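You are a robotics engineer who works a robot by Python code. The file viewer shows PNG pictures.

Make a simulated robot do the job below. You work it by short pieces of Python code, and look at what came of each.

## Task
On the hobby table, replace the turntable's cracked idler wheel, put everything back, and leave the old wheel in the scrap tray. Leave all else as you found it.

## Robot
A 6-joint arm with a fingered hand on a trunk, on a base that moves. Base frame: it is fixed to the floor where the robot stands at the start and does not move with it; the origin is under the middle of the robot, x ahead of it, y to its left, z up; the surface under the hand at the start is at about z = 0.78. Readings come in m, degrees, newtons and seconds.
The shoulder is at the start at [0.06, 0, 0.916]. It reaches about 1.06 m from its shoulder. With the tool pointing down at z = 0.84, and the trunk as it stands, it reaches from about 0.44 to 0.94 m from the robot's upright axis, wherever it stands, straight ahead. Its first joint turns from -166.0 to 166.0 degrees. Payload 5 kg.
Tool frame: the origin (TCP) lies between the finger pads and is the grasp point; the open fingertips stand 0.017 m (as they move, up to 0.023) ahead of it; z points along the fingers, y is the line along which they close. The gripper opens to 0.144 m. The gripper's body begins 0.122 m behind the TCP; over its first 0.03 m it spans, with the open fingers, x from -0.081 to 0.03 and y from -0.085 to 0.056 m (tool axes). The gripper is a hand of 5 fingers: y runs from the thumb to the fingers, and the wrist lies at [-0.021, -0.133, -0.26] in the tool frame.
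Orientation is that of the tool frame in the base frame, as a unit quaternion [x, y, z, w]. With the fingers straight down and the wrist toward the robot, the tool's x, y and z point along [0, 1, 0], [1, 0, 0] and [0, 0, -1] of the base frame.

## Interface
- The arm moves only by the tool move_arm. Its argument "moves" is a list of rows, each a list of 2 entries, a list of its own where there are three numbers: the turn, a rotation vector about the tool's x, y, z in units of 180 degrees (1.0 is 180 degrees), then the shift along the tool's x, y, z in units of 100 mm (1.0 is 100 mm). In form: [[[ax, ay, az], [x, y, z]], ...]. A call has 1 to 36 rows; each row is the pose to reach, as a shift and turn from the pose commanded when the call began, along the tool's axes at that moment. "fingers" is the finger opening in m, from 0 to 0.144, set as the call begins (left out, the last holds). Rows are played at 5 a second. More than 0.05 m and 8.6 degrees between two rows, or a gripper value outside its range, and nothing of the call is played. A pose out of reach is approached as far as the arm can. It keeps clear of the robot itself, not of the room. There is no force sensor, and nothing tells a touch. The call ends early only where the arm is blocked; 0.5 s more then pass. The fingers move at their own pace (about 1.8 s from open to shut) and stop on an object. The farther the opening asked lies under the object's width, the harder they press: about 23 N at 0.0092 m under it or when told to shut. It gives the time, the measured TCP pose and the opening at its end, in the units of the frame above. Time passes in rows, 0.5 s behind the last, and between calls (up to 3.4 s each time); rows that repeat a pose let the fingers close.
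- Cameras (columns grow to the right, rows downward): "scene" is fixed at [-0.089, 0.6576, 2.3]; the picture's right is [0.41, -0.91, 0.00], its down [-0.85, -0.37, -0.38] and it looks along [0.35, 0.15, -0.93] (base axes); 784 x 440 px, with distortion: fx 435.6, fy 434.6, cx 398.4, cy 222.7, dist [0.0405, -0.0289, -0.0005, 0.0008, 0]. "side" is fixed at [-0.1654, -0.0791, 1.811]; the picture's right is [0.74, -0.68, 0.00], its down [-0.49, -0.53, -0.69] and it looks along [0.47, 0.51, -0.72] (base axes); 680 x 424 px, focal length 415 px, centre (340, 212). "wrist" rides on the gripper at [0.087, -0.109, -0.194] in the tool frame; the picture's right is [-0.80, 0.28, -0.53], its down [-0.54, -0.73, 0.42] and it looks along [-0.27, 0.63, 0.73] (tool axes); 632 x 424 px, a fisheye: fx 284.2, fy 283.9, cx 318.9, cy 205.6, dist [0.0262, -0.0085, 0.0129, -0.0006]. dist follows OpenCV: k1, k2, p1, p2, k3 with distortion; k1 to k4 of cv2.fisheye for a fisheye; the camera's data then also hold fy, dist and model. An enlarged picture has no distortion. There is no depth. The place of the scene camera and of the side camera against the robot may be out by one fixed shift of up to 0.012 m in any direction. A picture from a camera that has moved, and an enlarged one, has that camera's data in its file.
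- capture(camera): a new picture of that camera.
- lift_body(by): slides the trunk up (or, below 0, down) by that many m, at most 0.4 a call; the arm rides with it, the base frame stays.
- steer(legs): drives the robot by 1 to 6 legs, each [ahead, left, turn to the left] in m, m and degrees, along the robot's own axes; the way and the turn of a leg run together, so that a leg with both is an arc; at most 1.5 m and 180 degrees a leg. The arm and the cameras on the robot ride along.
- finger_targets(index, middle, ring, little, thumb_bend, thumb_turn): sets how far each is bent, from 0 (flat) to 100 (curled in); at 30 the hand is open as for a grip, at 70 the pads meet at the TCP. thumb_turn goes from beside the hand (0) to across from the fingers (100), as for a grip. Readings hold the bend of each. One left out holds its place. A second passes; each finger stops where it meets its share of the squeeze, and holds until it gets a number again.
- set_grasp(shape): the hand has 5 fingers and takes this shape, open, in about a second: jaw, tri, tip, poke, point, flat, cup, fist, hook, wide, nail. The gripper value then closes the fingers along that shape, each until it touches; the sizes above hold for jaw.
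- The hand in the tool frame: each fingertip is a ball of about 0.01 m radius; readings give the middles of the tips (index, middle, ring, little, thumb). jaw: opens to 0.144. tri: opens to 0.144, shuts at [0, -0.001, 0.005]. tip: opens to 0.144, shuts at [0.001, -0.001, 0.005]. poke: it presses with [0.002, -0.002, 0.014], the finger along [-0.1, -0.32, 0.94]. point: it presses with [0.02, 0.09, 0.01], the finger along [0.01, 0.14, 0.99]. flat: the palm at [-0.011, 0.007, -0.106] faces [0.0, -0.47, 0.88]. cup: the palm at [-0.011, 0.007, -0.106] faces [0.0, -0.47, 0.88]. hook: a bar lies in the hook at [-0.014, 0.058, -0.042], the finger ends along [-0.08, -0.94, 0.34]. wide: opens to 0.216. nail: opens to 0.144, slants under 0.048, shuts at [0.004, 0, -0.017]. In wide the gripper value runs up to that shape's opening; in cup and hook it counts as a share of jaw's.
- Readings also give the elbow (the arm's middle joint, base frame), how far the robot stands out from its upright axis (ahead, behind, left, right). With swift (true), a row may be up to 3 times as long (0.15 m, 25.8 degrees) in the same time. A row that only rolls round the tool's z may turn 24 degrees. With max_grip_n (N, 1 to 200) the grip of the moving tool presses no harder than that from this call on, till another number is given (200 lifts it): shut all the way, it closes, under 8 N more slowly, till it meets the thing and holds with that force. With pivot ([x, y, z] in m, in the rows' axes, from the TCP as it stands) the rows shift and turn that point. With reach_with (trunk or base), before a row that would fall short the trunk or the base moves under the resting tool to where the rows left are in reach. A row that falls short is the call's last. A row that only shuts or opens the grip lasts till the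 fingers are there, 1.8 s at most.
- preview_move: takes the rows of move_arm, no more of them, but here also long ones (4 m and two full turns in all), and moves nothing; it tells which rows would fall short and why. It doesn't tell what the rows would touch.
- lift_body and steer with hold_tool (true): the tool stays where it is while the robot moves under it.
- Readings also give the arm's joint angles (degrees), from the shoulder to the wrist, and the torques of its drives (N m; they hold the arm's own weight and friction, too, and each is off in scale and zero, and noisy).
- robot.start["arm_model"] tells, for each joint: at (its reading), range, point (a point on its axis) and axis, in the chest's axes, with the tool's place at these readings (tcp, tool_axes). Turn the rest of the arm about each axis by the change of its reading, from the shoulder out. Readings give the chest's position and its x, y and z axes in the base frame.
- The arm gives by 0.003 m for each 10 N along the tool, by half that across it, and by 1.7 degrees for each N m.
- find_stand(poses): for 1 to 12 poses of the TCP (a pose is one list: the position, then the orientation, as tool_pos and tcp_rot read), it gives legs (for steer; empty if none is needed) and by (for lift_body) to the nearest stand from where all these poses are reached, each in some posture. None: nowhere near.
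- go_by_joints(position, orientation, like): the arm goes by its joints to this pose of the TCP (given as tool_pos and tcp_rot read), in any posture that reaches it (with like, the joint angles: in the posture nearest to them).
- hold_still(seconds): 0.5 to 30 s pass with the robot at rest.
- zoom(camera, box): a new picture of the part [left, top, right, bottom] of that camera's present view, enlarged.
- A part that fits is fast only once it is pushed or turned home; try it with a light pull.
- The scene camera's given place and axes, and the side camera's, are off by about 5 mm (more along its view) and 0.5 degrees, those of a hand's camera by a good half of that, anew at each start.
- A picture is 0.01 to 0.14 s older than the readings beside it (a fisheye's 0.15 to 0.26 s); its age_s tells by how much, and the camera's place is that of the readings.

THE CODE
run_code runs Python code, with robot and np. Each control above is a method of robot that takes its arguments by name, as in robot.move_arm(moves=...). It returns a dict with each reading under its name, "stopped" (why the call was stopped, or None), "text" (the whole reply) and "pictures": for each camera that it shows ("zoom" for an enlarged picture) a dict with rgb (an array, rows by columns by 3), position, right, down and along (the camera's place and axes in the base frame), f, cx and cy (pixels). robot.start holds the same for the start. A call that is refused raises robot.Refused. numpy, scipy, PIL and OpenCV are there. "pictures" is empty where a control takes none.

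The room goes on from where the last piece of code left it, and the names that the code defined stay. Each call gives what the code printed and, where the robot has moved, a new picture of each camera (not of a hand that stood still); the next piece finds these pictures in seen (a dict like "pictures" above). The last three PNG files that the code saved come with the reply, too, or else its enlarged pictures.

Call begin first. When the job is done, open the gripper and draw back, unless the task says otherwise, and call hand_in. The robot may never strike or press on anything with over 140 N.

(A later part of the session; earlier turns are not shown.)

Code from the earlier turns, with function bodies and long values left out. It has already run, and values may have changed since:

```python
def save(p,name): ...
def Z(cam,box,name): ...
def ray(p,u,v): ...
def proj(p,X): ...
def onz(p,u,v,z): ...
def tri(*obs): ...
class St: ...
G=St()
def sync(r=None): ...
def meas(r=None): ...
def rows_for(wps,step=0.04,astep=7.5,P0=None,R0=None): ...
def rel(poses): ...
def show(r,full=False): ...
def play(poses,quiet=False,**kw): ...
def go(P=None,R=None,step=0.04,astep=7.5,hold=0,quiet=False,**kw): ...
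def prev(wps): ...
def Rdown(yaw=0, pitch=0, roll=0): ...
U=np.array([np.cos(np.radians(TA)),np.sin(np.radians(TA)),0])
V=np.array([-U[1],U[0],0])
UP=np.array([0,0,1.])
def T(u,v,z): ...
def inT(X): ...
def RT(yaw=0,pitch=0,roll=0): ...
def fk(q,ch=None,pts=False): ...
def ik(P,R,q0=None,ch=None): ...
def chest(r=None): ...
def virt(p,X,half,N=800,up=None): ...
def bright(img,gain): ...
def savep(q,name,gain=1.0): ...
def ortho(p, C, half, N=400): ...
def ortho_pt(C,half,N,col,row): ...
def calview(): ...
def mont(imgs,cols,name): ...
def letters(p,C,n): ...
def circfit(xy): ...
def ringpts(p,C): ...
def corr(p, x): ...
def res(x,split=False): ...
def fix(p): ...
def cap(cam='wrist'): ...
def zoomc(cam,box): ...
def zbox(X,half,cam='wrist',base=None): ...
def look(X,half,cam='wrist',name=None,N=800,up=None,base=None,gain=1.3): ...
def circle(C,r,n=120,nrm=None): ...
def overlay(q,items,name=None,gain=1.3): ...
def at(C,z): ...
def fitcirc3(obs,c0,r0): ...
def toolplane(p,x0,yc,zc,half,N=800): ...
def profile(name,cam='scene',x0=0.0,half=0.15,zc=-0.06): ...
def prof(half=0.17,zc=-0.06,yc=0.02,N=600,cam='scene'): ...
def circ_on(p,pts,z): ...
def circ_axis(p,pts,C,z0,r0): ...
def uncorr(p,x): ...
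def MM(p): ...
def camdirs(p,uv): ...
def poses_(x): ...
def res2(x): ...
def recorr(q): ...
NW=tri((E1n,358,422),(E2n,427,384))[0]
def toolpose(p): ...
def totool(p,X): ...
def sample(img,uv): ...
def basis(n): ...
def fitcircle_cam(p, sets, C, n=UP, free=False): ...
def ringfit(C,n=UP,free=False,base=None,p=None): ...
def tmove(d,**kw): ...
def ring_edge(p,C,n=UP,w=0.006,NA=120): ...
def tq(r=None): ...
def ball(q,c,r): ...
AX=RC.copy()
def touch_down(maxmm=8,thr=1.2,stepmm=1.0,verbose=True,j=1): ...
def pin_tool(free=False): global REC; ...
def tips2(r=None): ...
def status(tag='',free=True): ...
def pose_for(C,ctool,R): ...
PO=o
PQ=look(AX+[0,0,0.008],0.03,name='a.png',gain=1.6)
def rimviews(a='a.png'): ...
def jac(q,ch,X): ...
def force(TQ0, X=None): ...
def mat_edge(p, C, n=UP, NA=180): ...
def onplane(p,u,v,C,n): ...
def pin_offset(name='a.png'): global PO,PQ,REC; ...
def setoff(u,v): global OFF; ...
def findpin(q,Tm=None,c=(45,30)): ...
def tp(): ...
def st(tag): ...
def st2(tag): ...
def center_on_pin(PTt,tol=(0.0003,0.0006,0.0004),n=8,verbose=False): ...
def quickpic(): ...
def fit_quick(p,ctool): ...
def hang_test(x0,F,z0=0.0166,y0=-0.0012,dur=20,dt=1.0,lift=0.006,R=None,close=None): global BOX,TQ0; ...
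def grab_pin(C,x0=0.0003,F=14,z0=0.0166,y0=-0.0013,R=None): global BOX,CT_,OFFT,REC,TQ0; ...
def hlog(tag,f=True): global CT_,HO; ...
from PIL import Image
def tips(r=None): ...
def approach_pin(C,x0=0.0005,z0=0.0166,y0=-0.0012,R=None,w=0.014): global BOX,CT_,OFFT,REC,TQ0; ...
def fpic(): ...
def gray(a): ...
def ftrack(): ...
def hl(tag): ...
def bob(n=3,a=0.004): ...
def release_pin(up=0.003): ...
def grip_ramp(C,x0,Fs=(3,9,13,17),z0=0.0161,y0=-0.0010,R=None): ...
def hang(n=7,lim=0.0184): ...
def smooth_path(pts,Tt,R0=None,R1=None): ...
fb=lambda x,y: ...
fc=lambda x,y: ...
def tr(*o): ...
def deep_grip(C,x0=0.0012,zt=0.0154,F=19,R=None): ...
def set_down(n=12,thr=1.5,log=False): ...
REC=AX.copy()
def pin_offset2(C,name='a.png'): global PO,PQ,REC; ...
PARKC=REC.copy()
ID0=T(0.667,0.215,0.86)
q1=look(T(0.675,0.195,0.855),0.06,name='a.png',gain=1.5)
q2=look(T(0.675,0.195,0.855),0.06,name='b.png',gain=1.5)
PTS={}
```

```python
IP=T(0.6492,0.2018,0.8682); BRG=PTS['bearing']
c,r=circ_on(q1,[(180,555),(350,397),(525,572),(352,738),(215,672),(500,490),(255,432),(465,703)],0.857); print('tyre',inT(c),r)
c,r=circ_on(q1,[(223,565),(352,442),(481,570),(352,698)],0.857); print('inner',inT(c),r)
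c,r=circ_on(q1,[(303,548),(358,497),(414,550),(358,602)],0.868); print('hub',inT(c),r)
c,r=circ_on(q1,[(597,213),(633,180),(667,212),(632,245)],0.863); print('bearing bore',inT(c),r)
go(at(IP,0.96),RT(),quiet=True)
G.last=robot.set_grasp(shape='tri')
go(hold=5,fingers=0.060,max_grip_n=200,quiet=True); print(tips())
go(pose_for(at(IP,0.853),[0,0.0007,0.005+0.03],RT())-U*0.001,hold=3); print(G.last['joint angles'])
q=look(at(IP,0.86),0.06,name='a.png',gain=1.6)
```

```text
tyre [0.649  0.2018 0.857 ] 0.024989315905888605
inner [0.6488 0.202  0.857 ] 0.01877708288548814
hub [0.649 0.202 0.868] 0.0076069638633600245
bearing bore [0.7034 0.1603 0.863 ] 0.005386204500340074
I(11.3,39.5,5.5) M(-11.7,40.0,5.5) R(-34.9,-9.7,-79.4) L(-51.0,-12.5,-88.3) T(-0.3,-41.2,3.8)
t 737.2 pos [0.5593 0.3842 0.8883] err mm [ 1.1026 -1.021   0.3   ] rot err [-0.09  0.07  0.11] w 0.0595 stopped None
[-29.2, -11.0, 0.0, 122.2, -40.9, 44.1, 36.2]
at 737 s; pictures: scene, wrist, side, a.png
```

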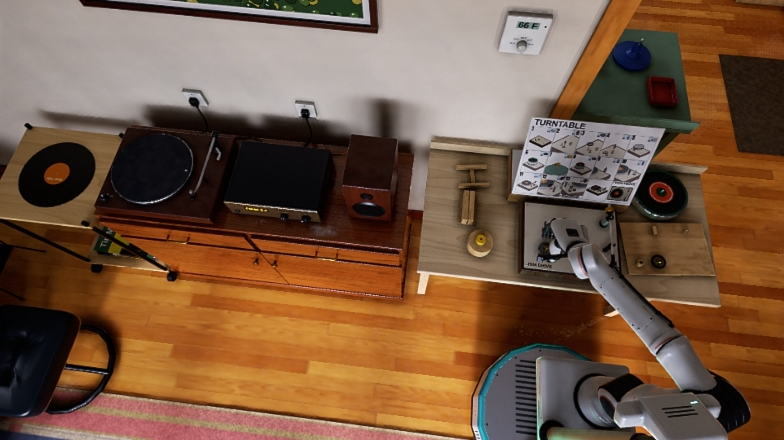

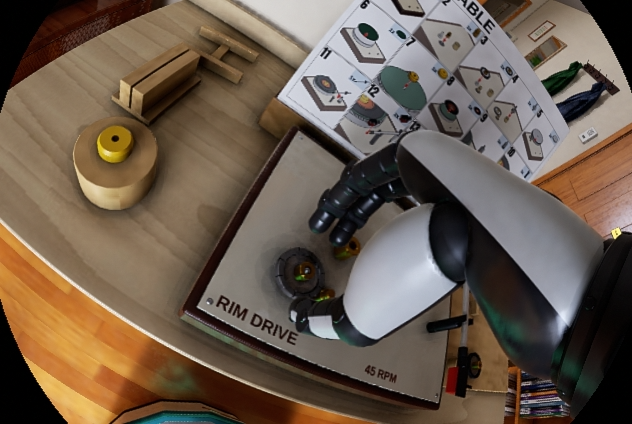

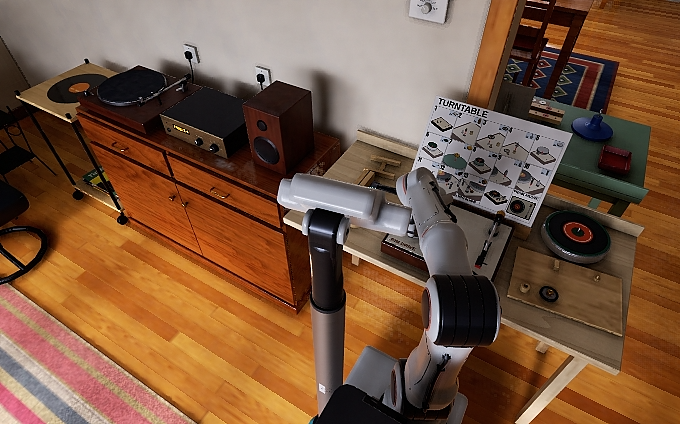

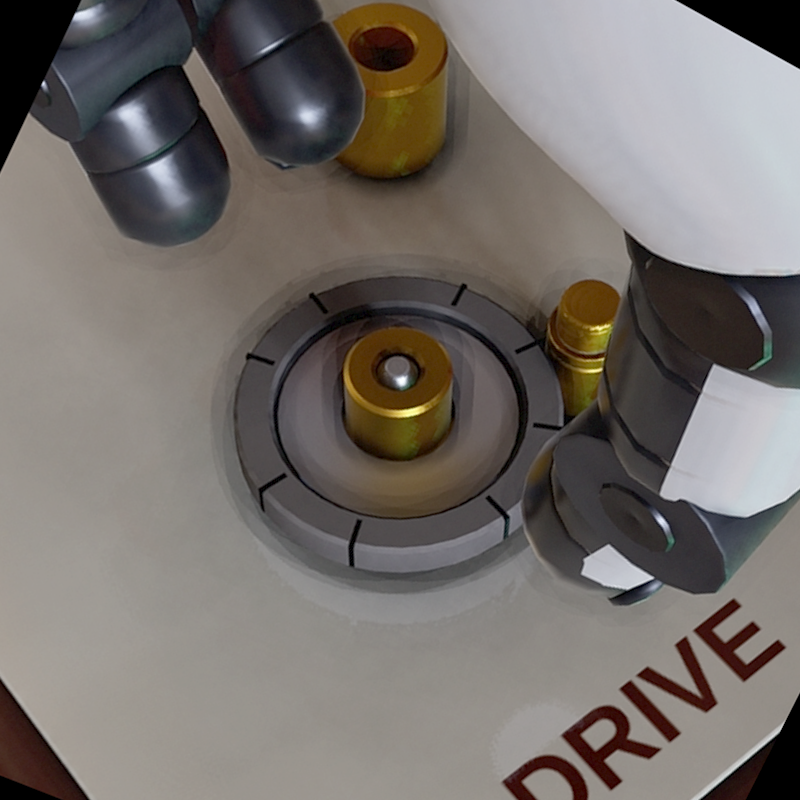

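```python
X=onz(q,398,371,0.8682); ht=totool(q['raw'],X); print(inT(X),ht*1000)
HT=np.array([0.0,0.0007,-0.0095])   # hub top in tool at the grasp
tmove(ht-HT-[0,0,0.006],step=0.01,hold=2,quiet=True)
TQ0=np.array(G.last['joint torques'])
q=look(at(IP,0.86),0.045,name='a.png',gain=1.6); print(tips(), meas()[0])
```

```text
[0.6491 0.2022 0.8682] [ 0.4661 -0.3037 20.8245]
I(11.3,39.5,5.5) M(-11.7,40.0,5.5) R(-34.9,-9.7,-79.4) L(-51.0,-12.5,-88.3) T(-0.3,-41.2,3.8) [0.5591 0.3859 0.8631]
at 738 s; pictures: scene, wrist, side, a.png
```

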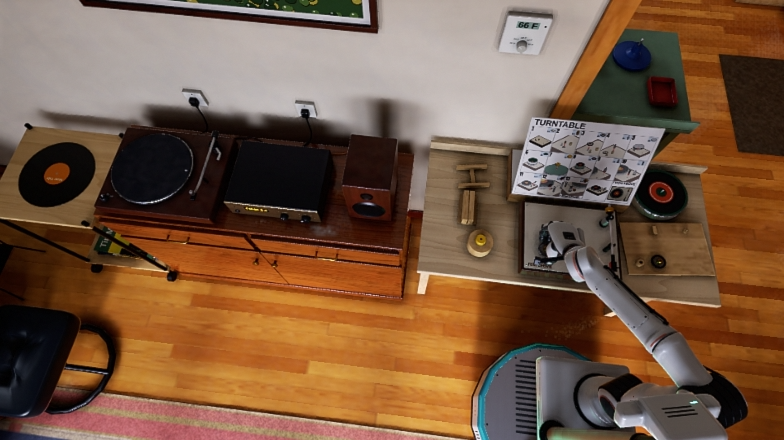

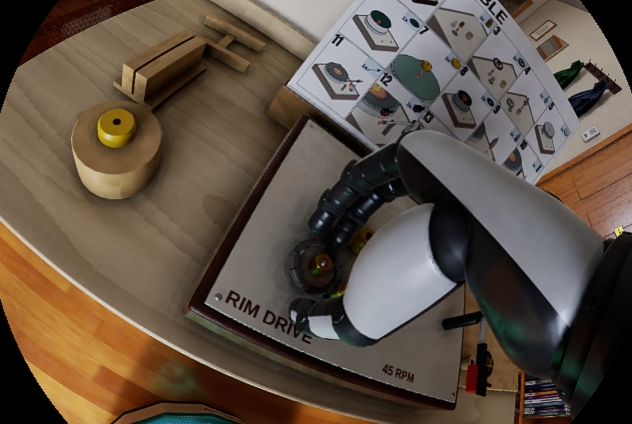

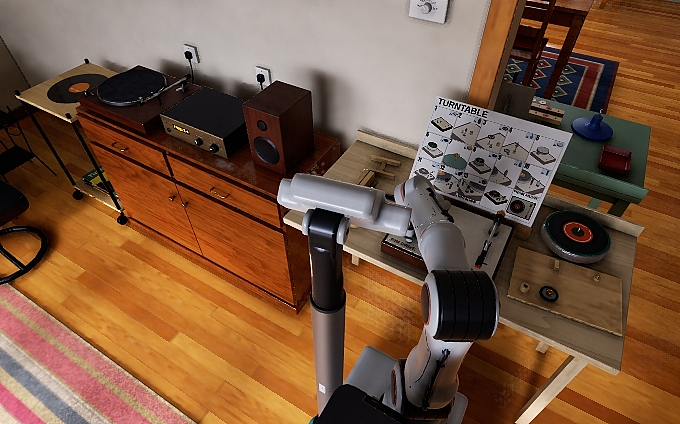

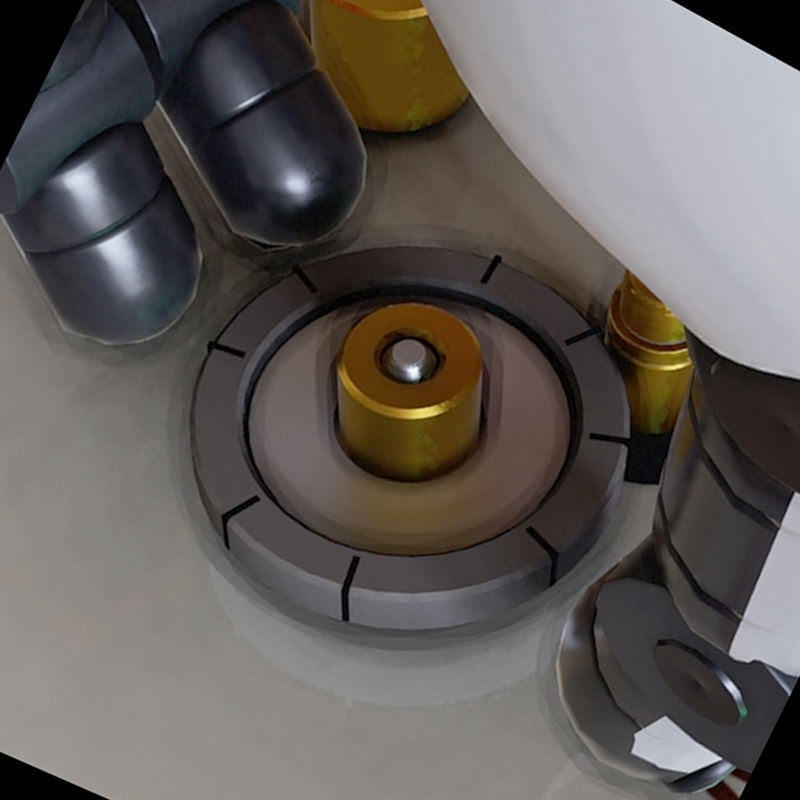

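```python
X=onz(q,409,355,0.8682); ht=totool(q['raw'],X); print(inT(X),ht*1000)
tmove([ht[0]-HT[0],ht[1]-HT[1],0.003],hold=1,quiet=True); print(force(TQ0),meas()[0][2])
for i in range(2):
    go(G.P-UP*0.001,hold=2,quiet=True); f=force(TQ0); print(f,meas()[0][2])
    if f[2]<-3: break
b=cap(); c=proj(b,G.P+G.R.apply([0,0,0.0])); WB=[int(c[0]-52),int(c[1]-55),int(c[0]+52),int(c[1]+49)]
def wpic(): return zoomc('wrist',WB)
w0=wpic(); TQ0=np.array(G.last['joint torques'])
go(hold=8,fingers=0.0,max_grip_n=6,quiet=True); print(tips(),G.last['width'],force(TQ0))
w1=wpic()
mont([bright(w0['rgb'],2.0),bright(w1['rgb'],2.0)],2,'a.png')
```

```text
[0.6485 0.201  0.8682] [-1.3218  1.091  -3.9772]
[-1.  -0.   1.2] 0.8601
[-0.9 -0.2  1.4] 0.8601
[-1.2 -0.2  1. ] 0.8585
I(12.4,31.5,5.8) M(-11.5,32.0,6.0) R(-35.1,-7.3,-92.1) L(-51.8,-7.8,-100.0) T(0.0,-31.9,4.5) 0.0439 [-2.4  0.   0.3]
at 743 s; pictures: scene, wrist, side, a.png
```

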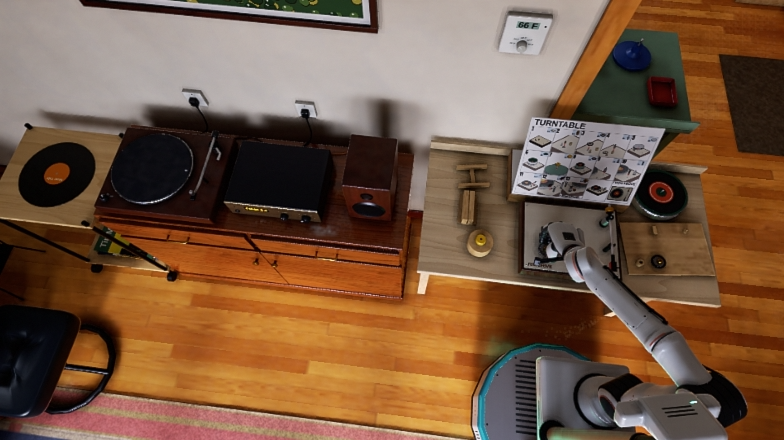

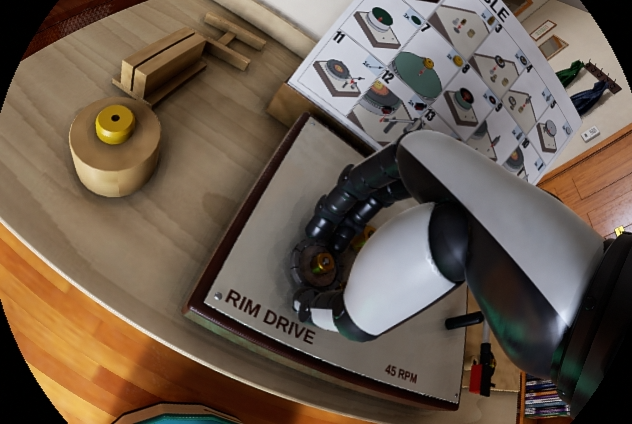

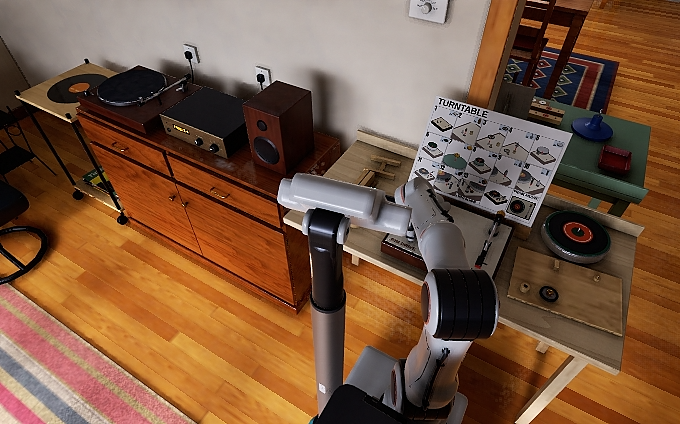

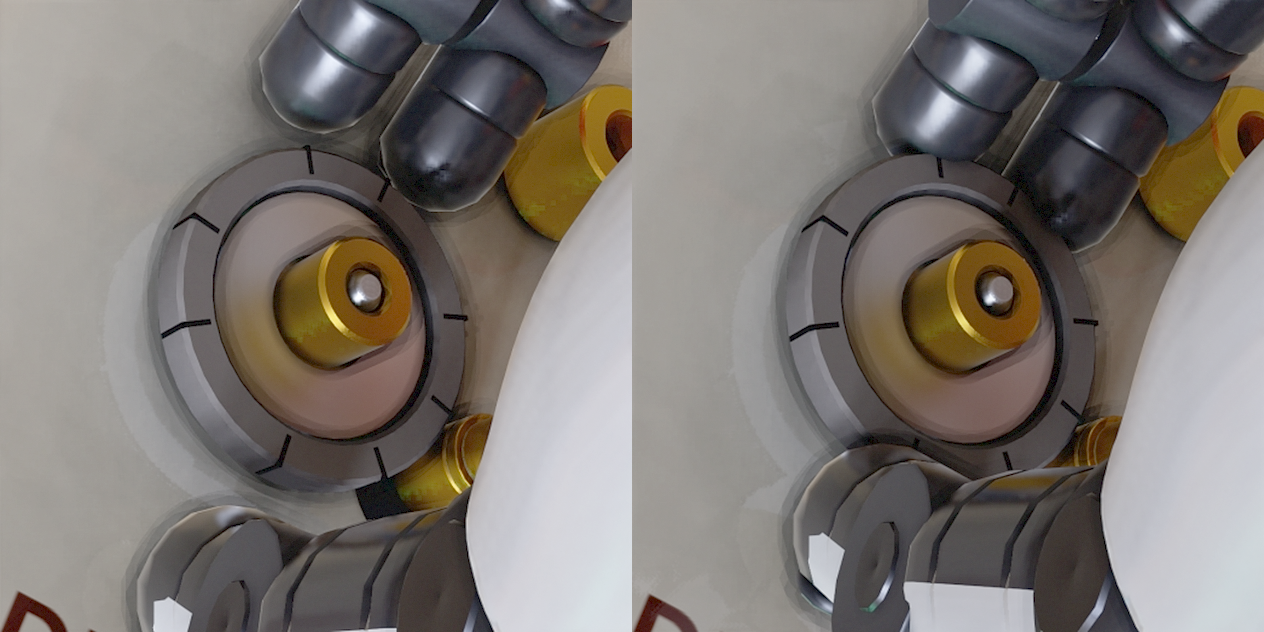

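```python
go(G.P+U*0.0007,hold=1,quiet=True); PG_ID=G.P.copy(); MEAS_ID=meas(); w_on=wpic()
ims=[bright(w_on['rgb'],2.0)]
for i in range(3):
    go(G.P+UP*0.002,step=0.001,hold=1,quiet=True); print(force(TQ0),meas()[0][2],G.last['width']); ims.append(bright(wpic()['rgb'],2.0))
    if force(TQ0)[2]>7: break
mont(ims,2,'a.png')
```

```text
[-1.   0.4  1.1] 0.8603 0.0444
[-0.5 -0.3  0.6] 0.8616 0.0444
[-2.1  0.4  1.1] 0.8644 0.0448
at 746 s; pictures: scene, wrist, side, a.png
```

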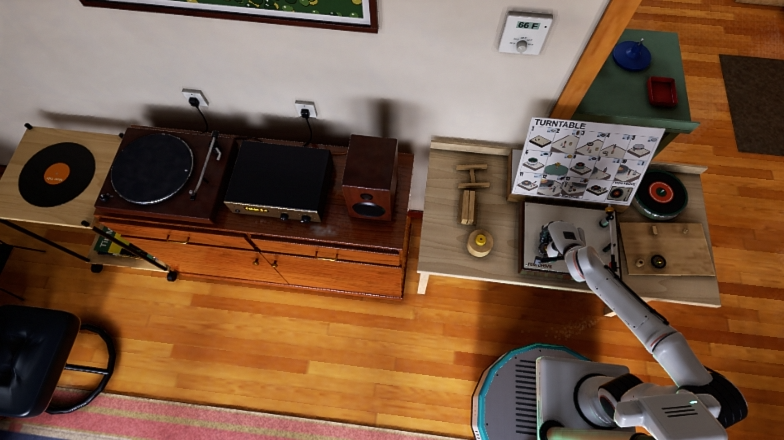

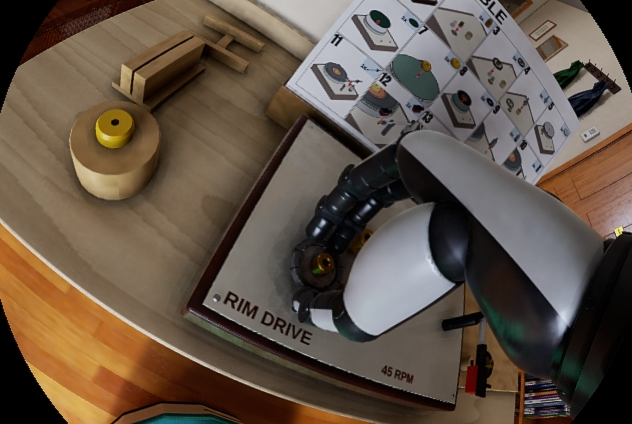

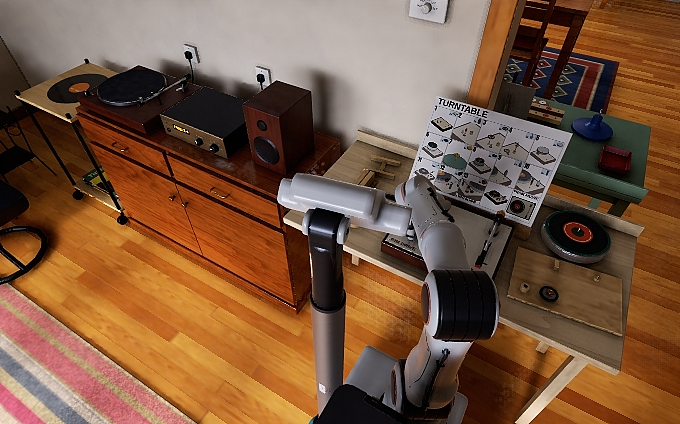

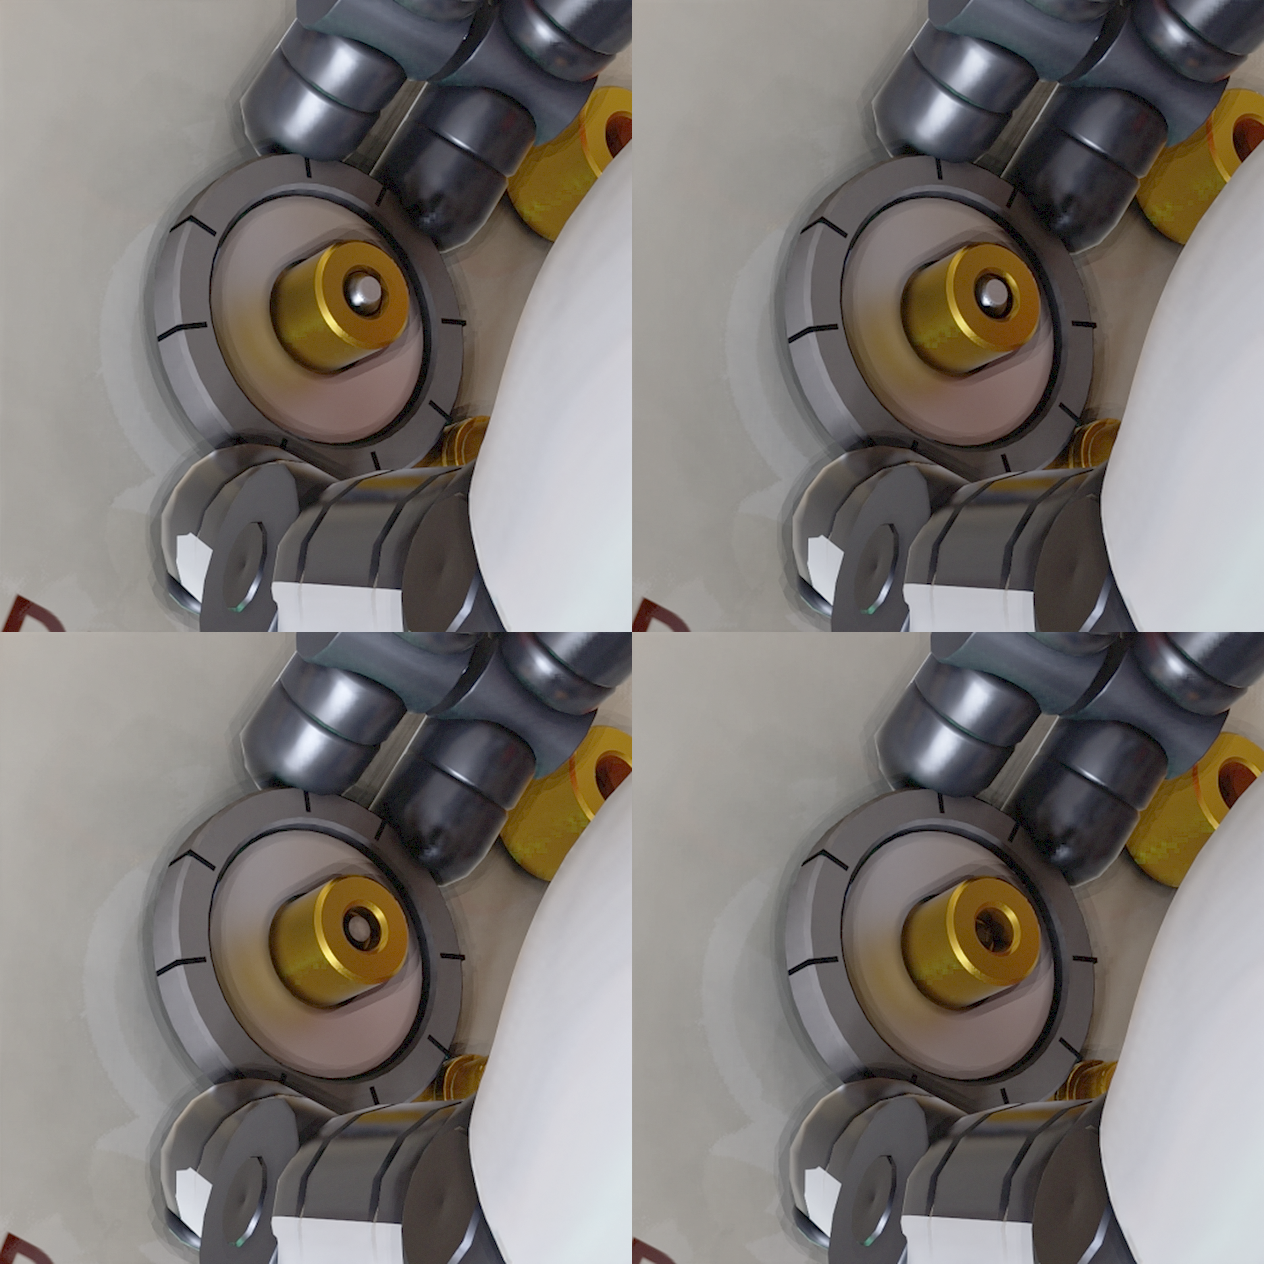

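```python
go(G.P+UP*0.022,step=0.004,hold=1,quiet=True); print(force(TQ0),G.last['width']); w_free=wpic()
go(T(0.66,0.13,0.93),step=0.02,hold=3,quiet=True)
q1=look(at(IP,0.857),0.03,name='a.png',gain=1.6)
play(rows_for([(T(0.66,0.10,0.965),RT(),0.02),(T(0.69,-0.15,0.965),RT(),0.025),(T(0.70,-0.24,0.90),RT(),0.02)]),quiet=True); go(hold=3,quiet=True)
q2=look(T(0.662,-0.175,0.80),0.07,name='b.png',gain=1.6)
go(T(0.665,-0.145,0.885),step=0.02,hold=3)
q3=look(T(0.662,-0.175,0.80),0.07,name='c.png',gain=1.6)
```

```text
[ 0.8  0.7 -0.7] 0.0445
t 756.9 pos [0.6791 0.0594 0.8851] err mm [1.0647 0.086  0.1   ] rot err [-0.02  0.16  0.11] w 0.0431 stopped None
at 757 s; pictures: scene, wrist, side, a.png, b.png, c.png
```

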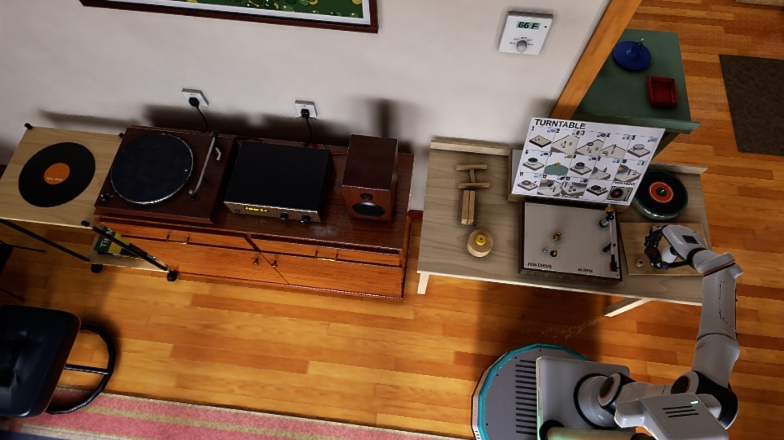

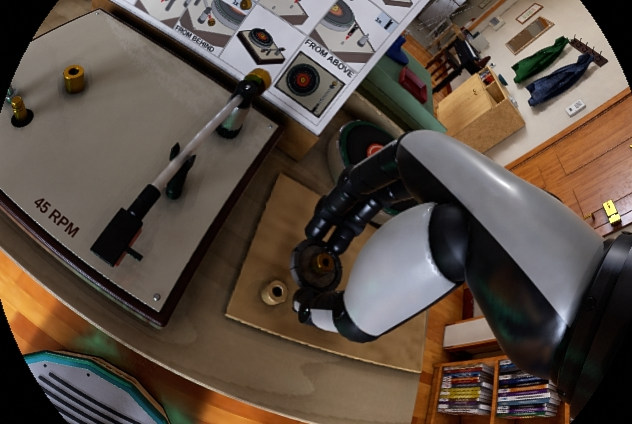

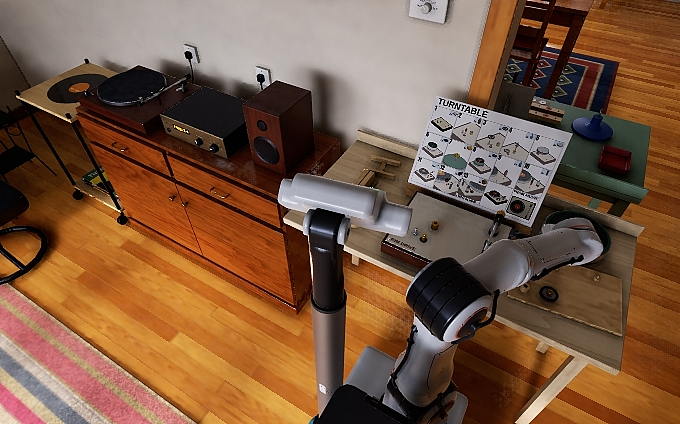

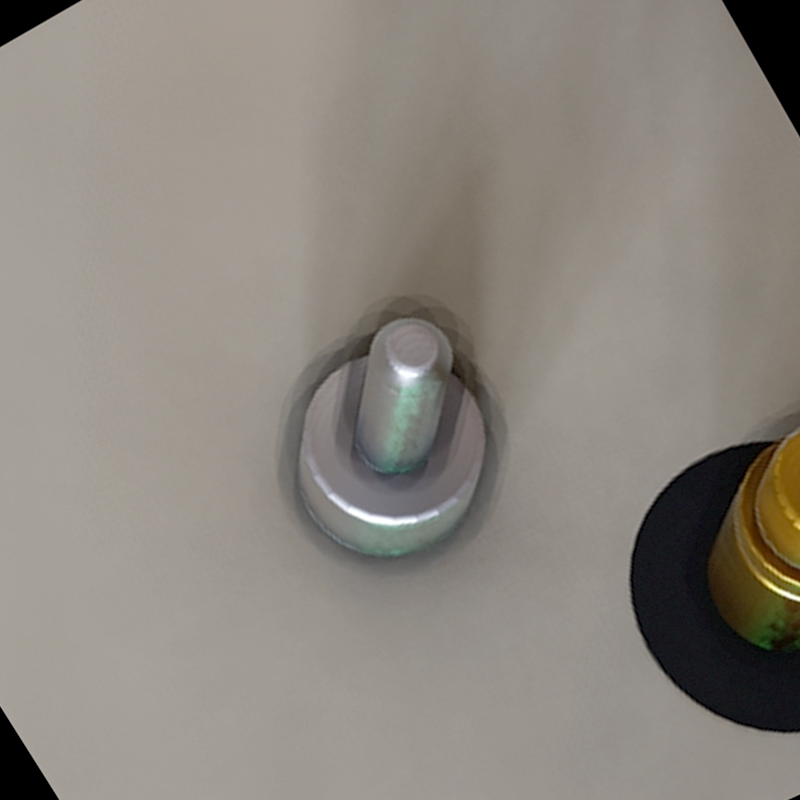

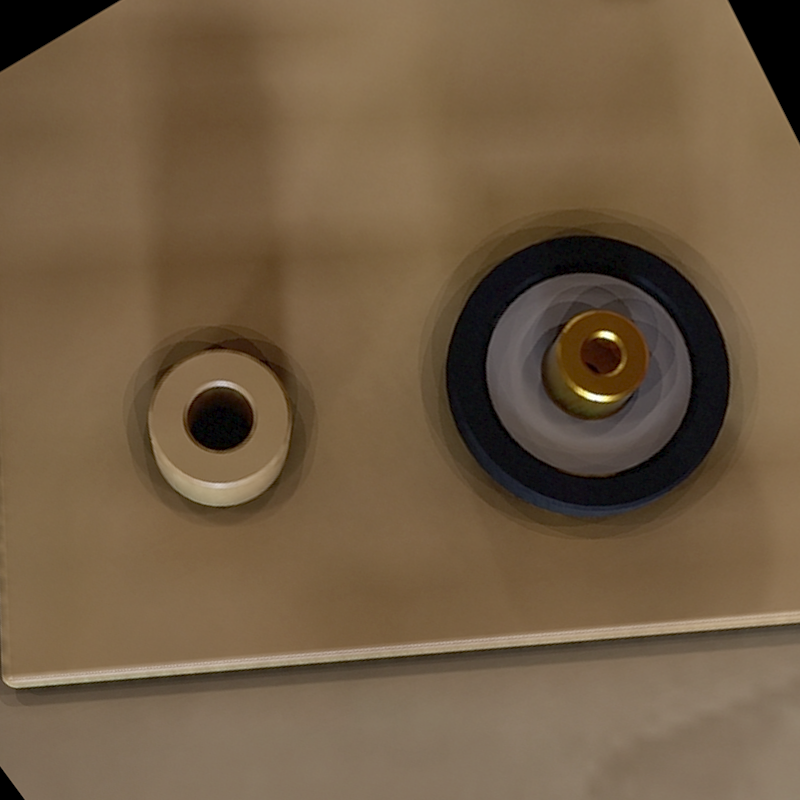

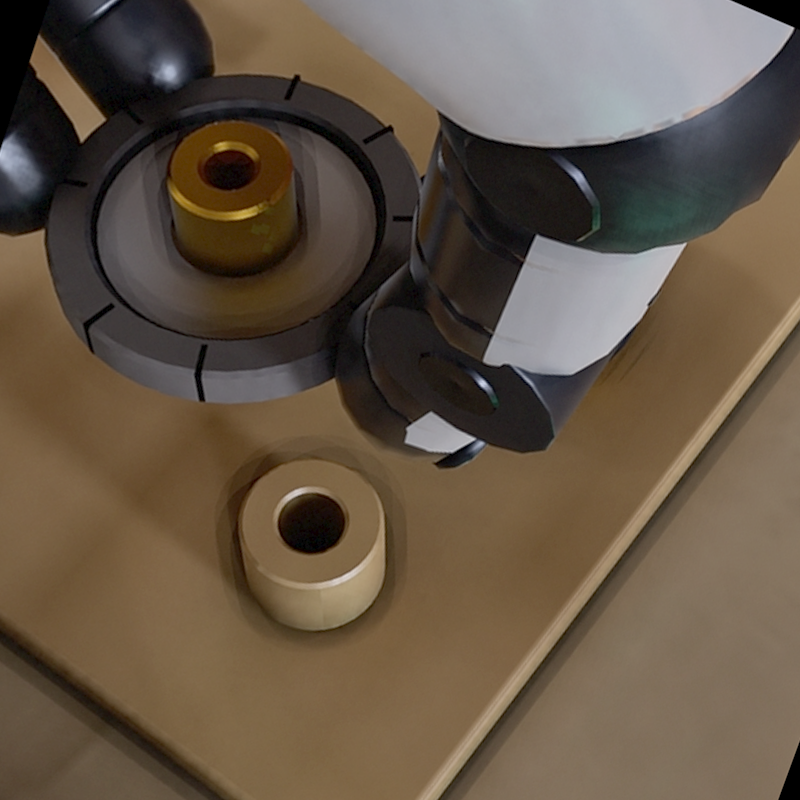

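```python
SK,e=tri((q2,220,416),(q3,311,521)); print('socket',inT(SK),e)
print('new hub',inT(onz(q2,604,354,0.8164)),inT(NW))
c,r=circ_on(q2,[(150,418),(220,351),(290,418),(220,484)],SK[2]); print(inT(c),r)
c,r=circ_on(q2,[(447,372),(590,236),(730,370),(690,272),(490,272)],0.8054); print('new tyre',inT(c),r)
wp=wpic(); Image.fromarray(bright(wp['rgb'],2.0)).resize((1264,1264),Image.BICUBIC).save('a.png')
```

```text
socket [ 0.6553 -0.1444  0.8082] [0.0012 0.0012]
new hub [ 0.6666 -0.208   0.8164] [ 0.6659 -0.2069  0.8164]
[ 0.6563 -0.144   0.8082] 0.011584498437907353
new tyre [ 0.6666 -0.2081  0.8054] 0.02514712505722963
at 757 s; pictures: a.png
```

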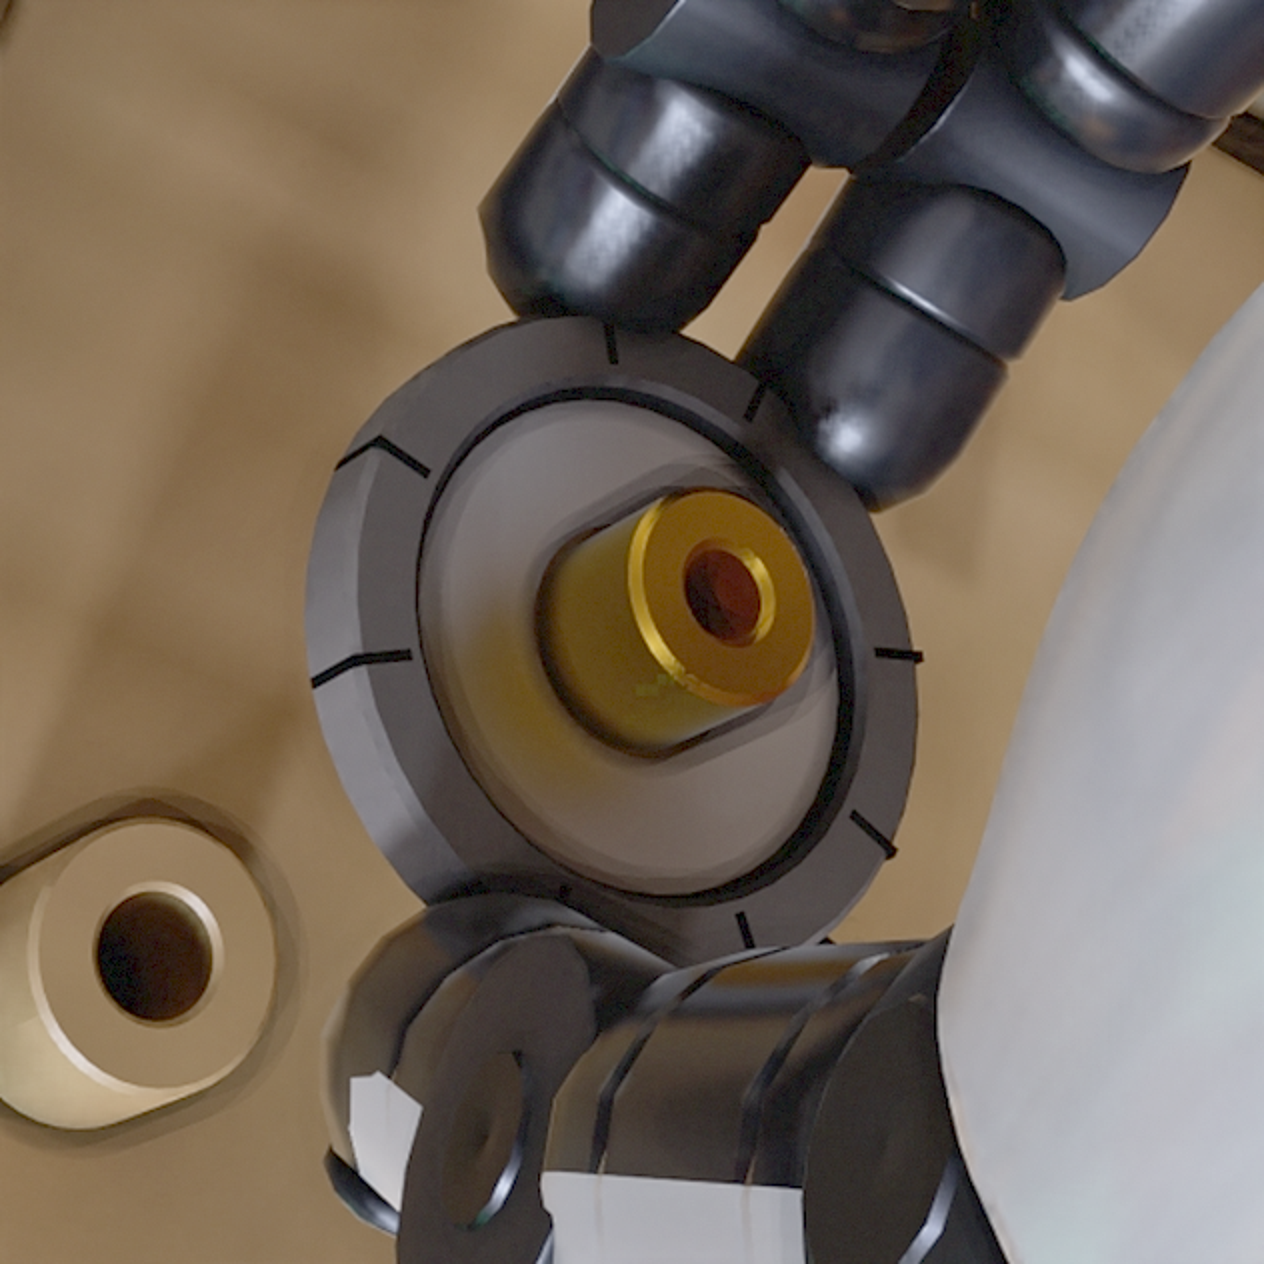

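```python
def hub_in_tool(p,u,v,zt=-0.0097):
    P,R=toolpose(p); X=onplane(p,u,v,P+R.apply([0,0,zt]),R.apply([0,0,1])); return totool(p,X)
HT_old=hub_in_tool(wp,722/2-.25,592/2-.25); print(HT_old*1000)
SK=T(0.6557,-0.1442,0.8082)
tgt=pose_for(SK,[HT_old[0],HT_old[1],0.0093+0.006],RT())-np.array([0.001,0,0])
go(tgt,step=0.015,hold=2); TQ0=np.array(G.last['joint torques'])
for i in range(10):
    go(G.P-UP*0.001,hold=1,quiet=True); f=force(TQ0); print(round(G.P[2],4),meas()[0][2],f)
    if f[2]<-1.8: break
wq=wpic(); mont([bright(wp['rgb'],2.0),bright(wq['rgb'],2.0)],2,'a.png')
```

```text
[ 0.9465 -1.475  -9.7   ]
t 758.5 pos [0.6709 0.057  0.8235] err mm [1.2922 0.1528 0.    ] rot err [ 0.07  0.09 -0.15] w 0.044 stopped None
0.8225 0.821 [ 1.3  0.3 -2. ]
at 759 s; pictures: scene, wrist, side, a.png
```

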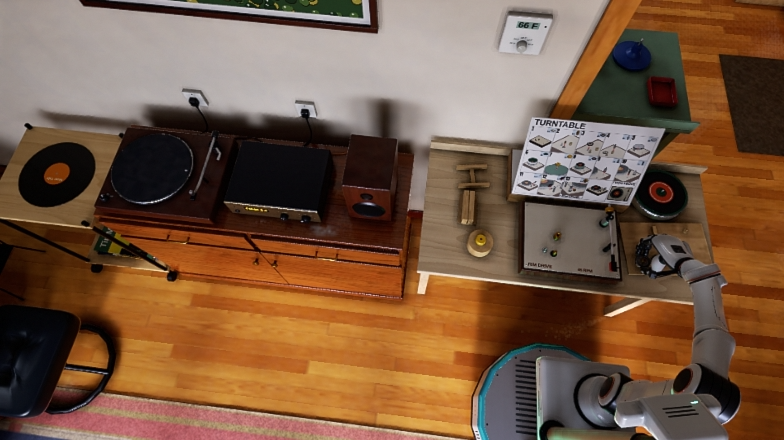

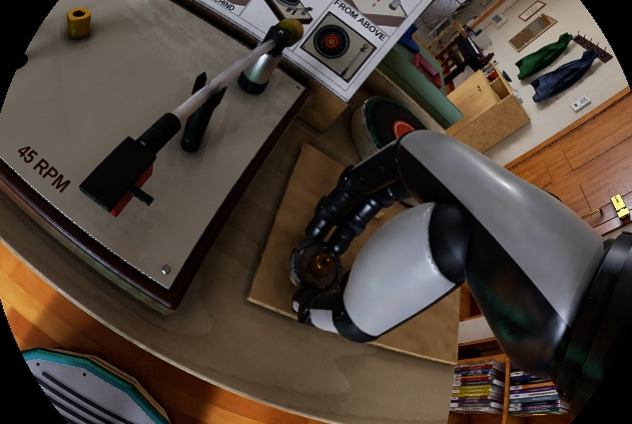

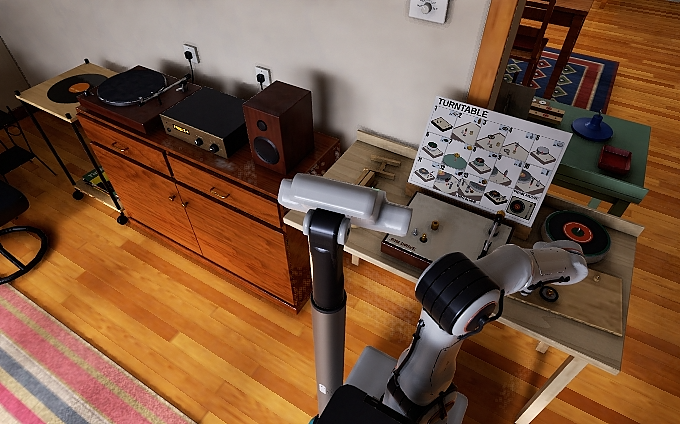

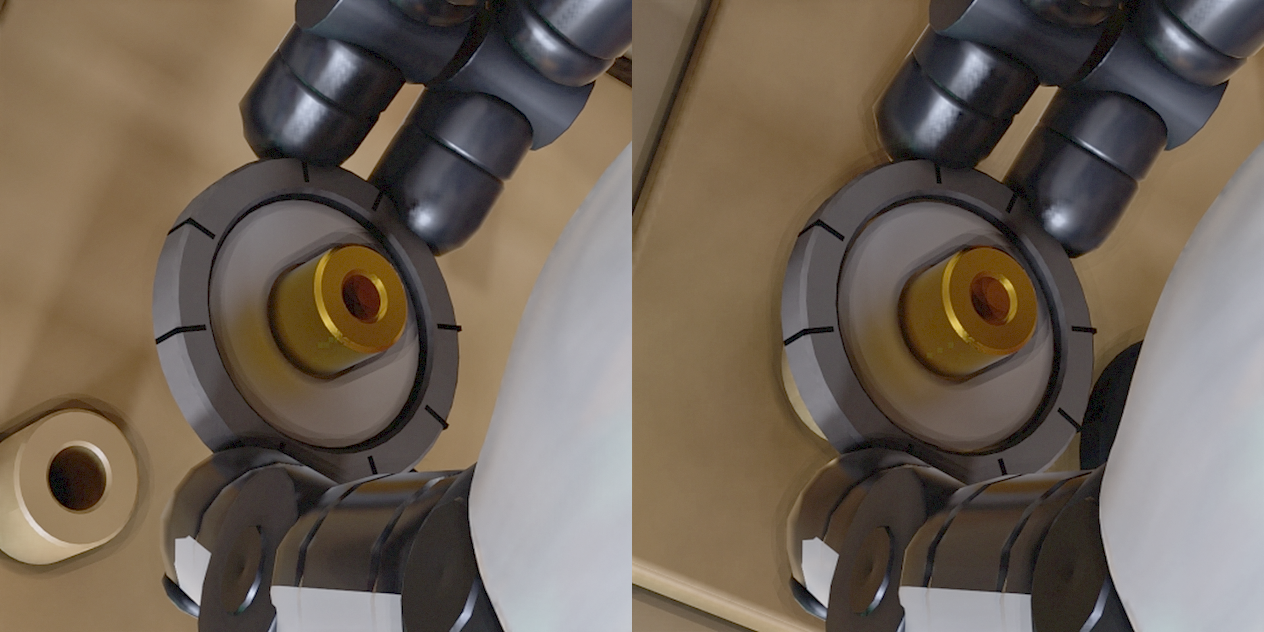

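```python
for i in range(8):
    go(G.P-UP*0.001,hold=1,quiet=True); f=force(TQ0); print(round(G.P[2],4),meas()[0][2],f)
    if f[2]<-3.8: break
wq=wpic(); mont([bright(wp['rgb'],2.0),bright(wq['rgb'],2.0)],2,'a.png')
```

```text
0.8215 0.8197 [ 0.  -0.4 -0. ]
0.8205 0.8209 [-0.7  0.2  0.5]
0.8195 0.8193 [-0.1  0.2  0.3]
0.8185 0.8181 [-1.1  0.1  1. ]
0.8175 0.8167 [-0.6  0.1  0.4]
0.8165 0.8165 [-0.5 -0.4 -1.3]
0.8155 0.8169 [-0.9  0.7 -4.8]
at 763 s; pictures: scene, wrist, side, a.png
```

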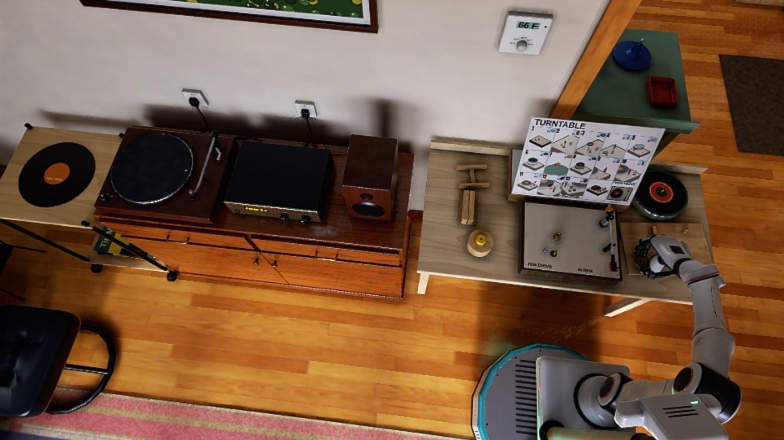

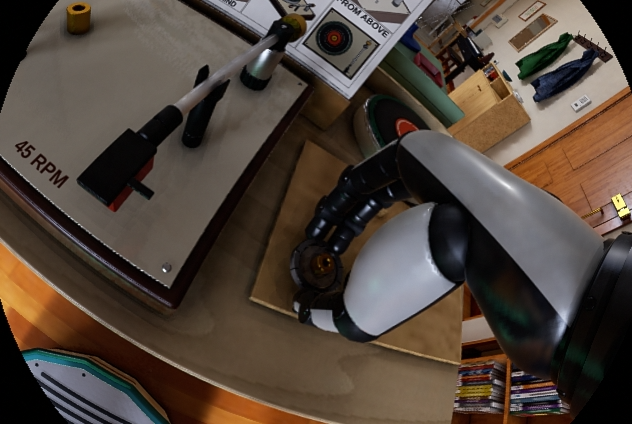

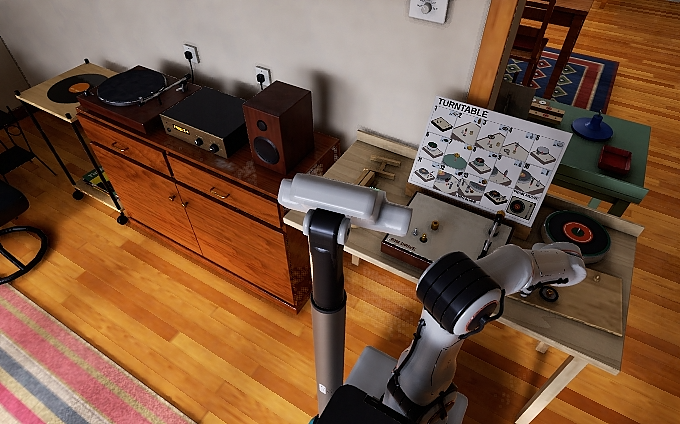

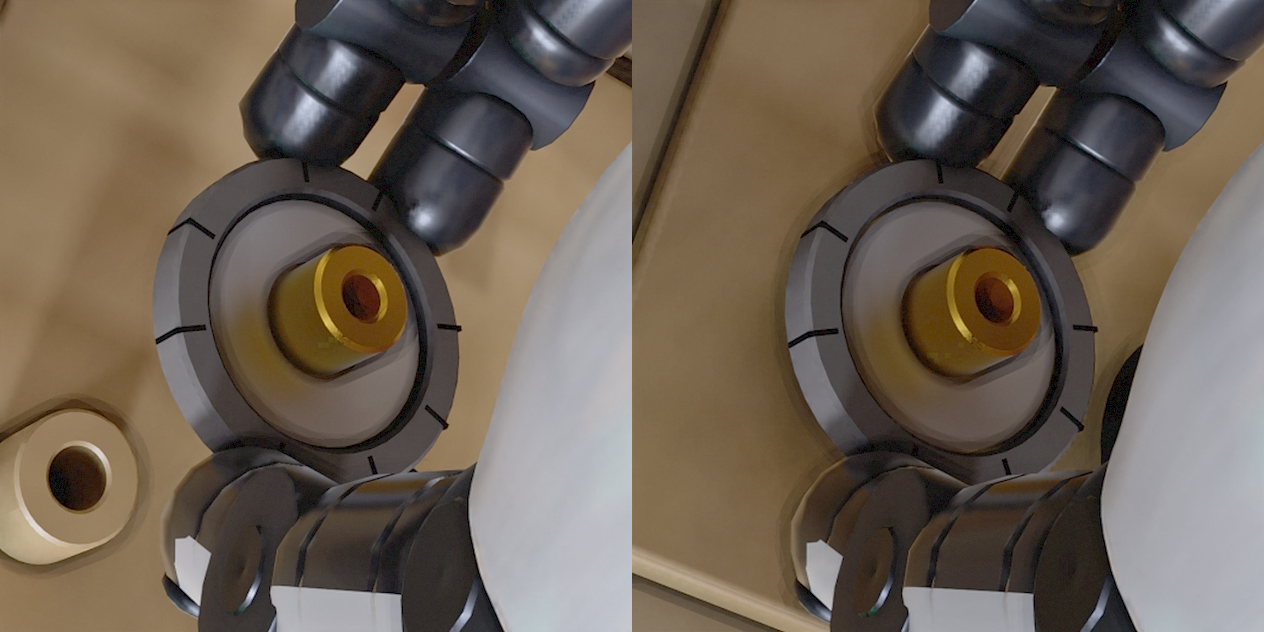

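```python
go(G.P+UP*0.0008,hold=1,quiet=True); OLD_cmd=G.P.copy()
go(hold=5,fingers=0.060,quiet=True)
go(G.P+UP*0.045,step=0.01,quiet=True)
NW=T(0.6662,-0.2075,0.8164)
go(pose_for(NW,[0,-0.0005,0.030],RT())-np.array([0.001,0,0]),step=0.02,hold=3)
q=look(NW-UP*0.008,0.05,name='a.png',gain=1.8)
q3=look(T(0.656,-0.145,0.815),0.04,name='b.png',gain=1.8)
```

```text
t 768.5 pos [0.6977 0.0003 0.8461] err mm [ 0.4557  0.153  -0.3   ] rot err [0.23 0.12 0.11] w 0.0598 stopped None
at 769 s; pictures: scene, wrist, side, a.png, b.png
```

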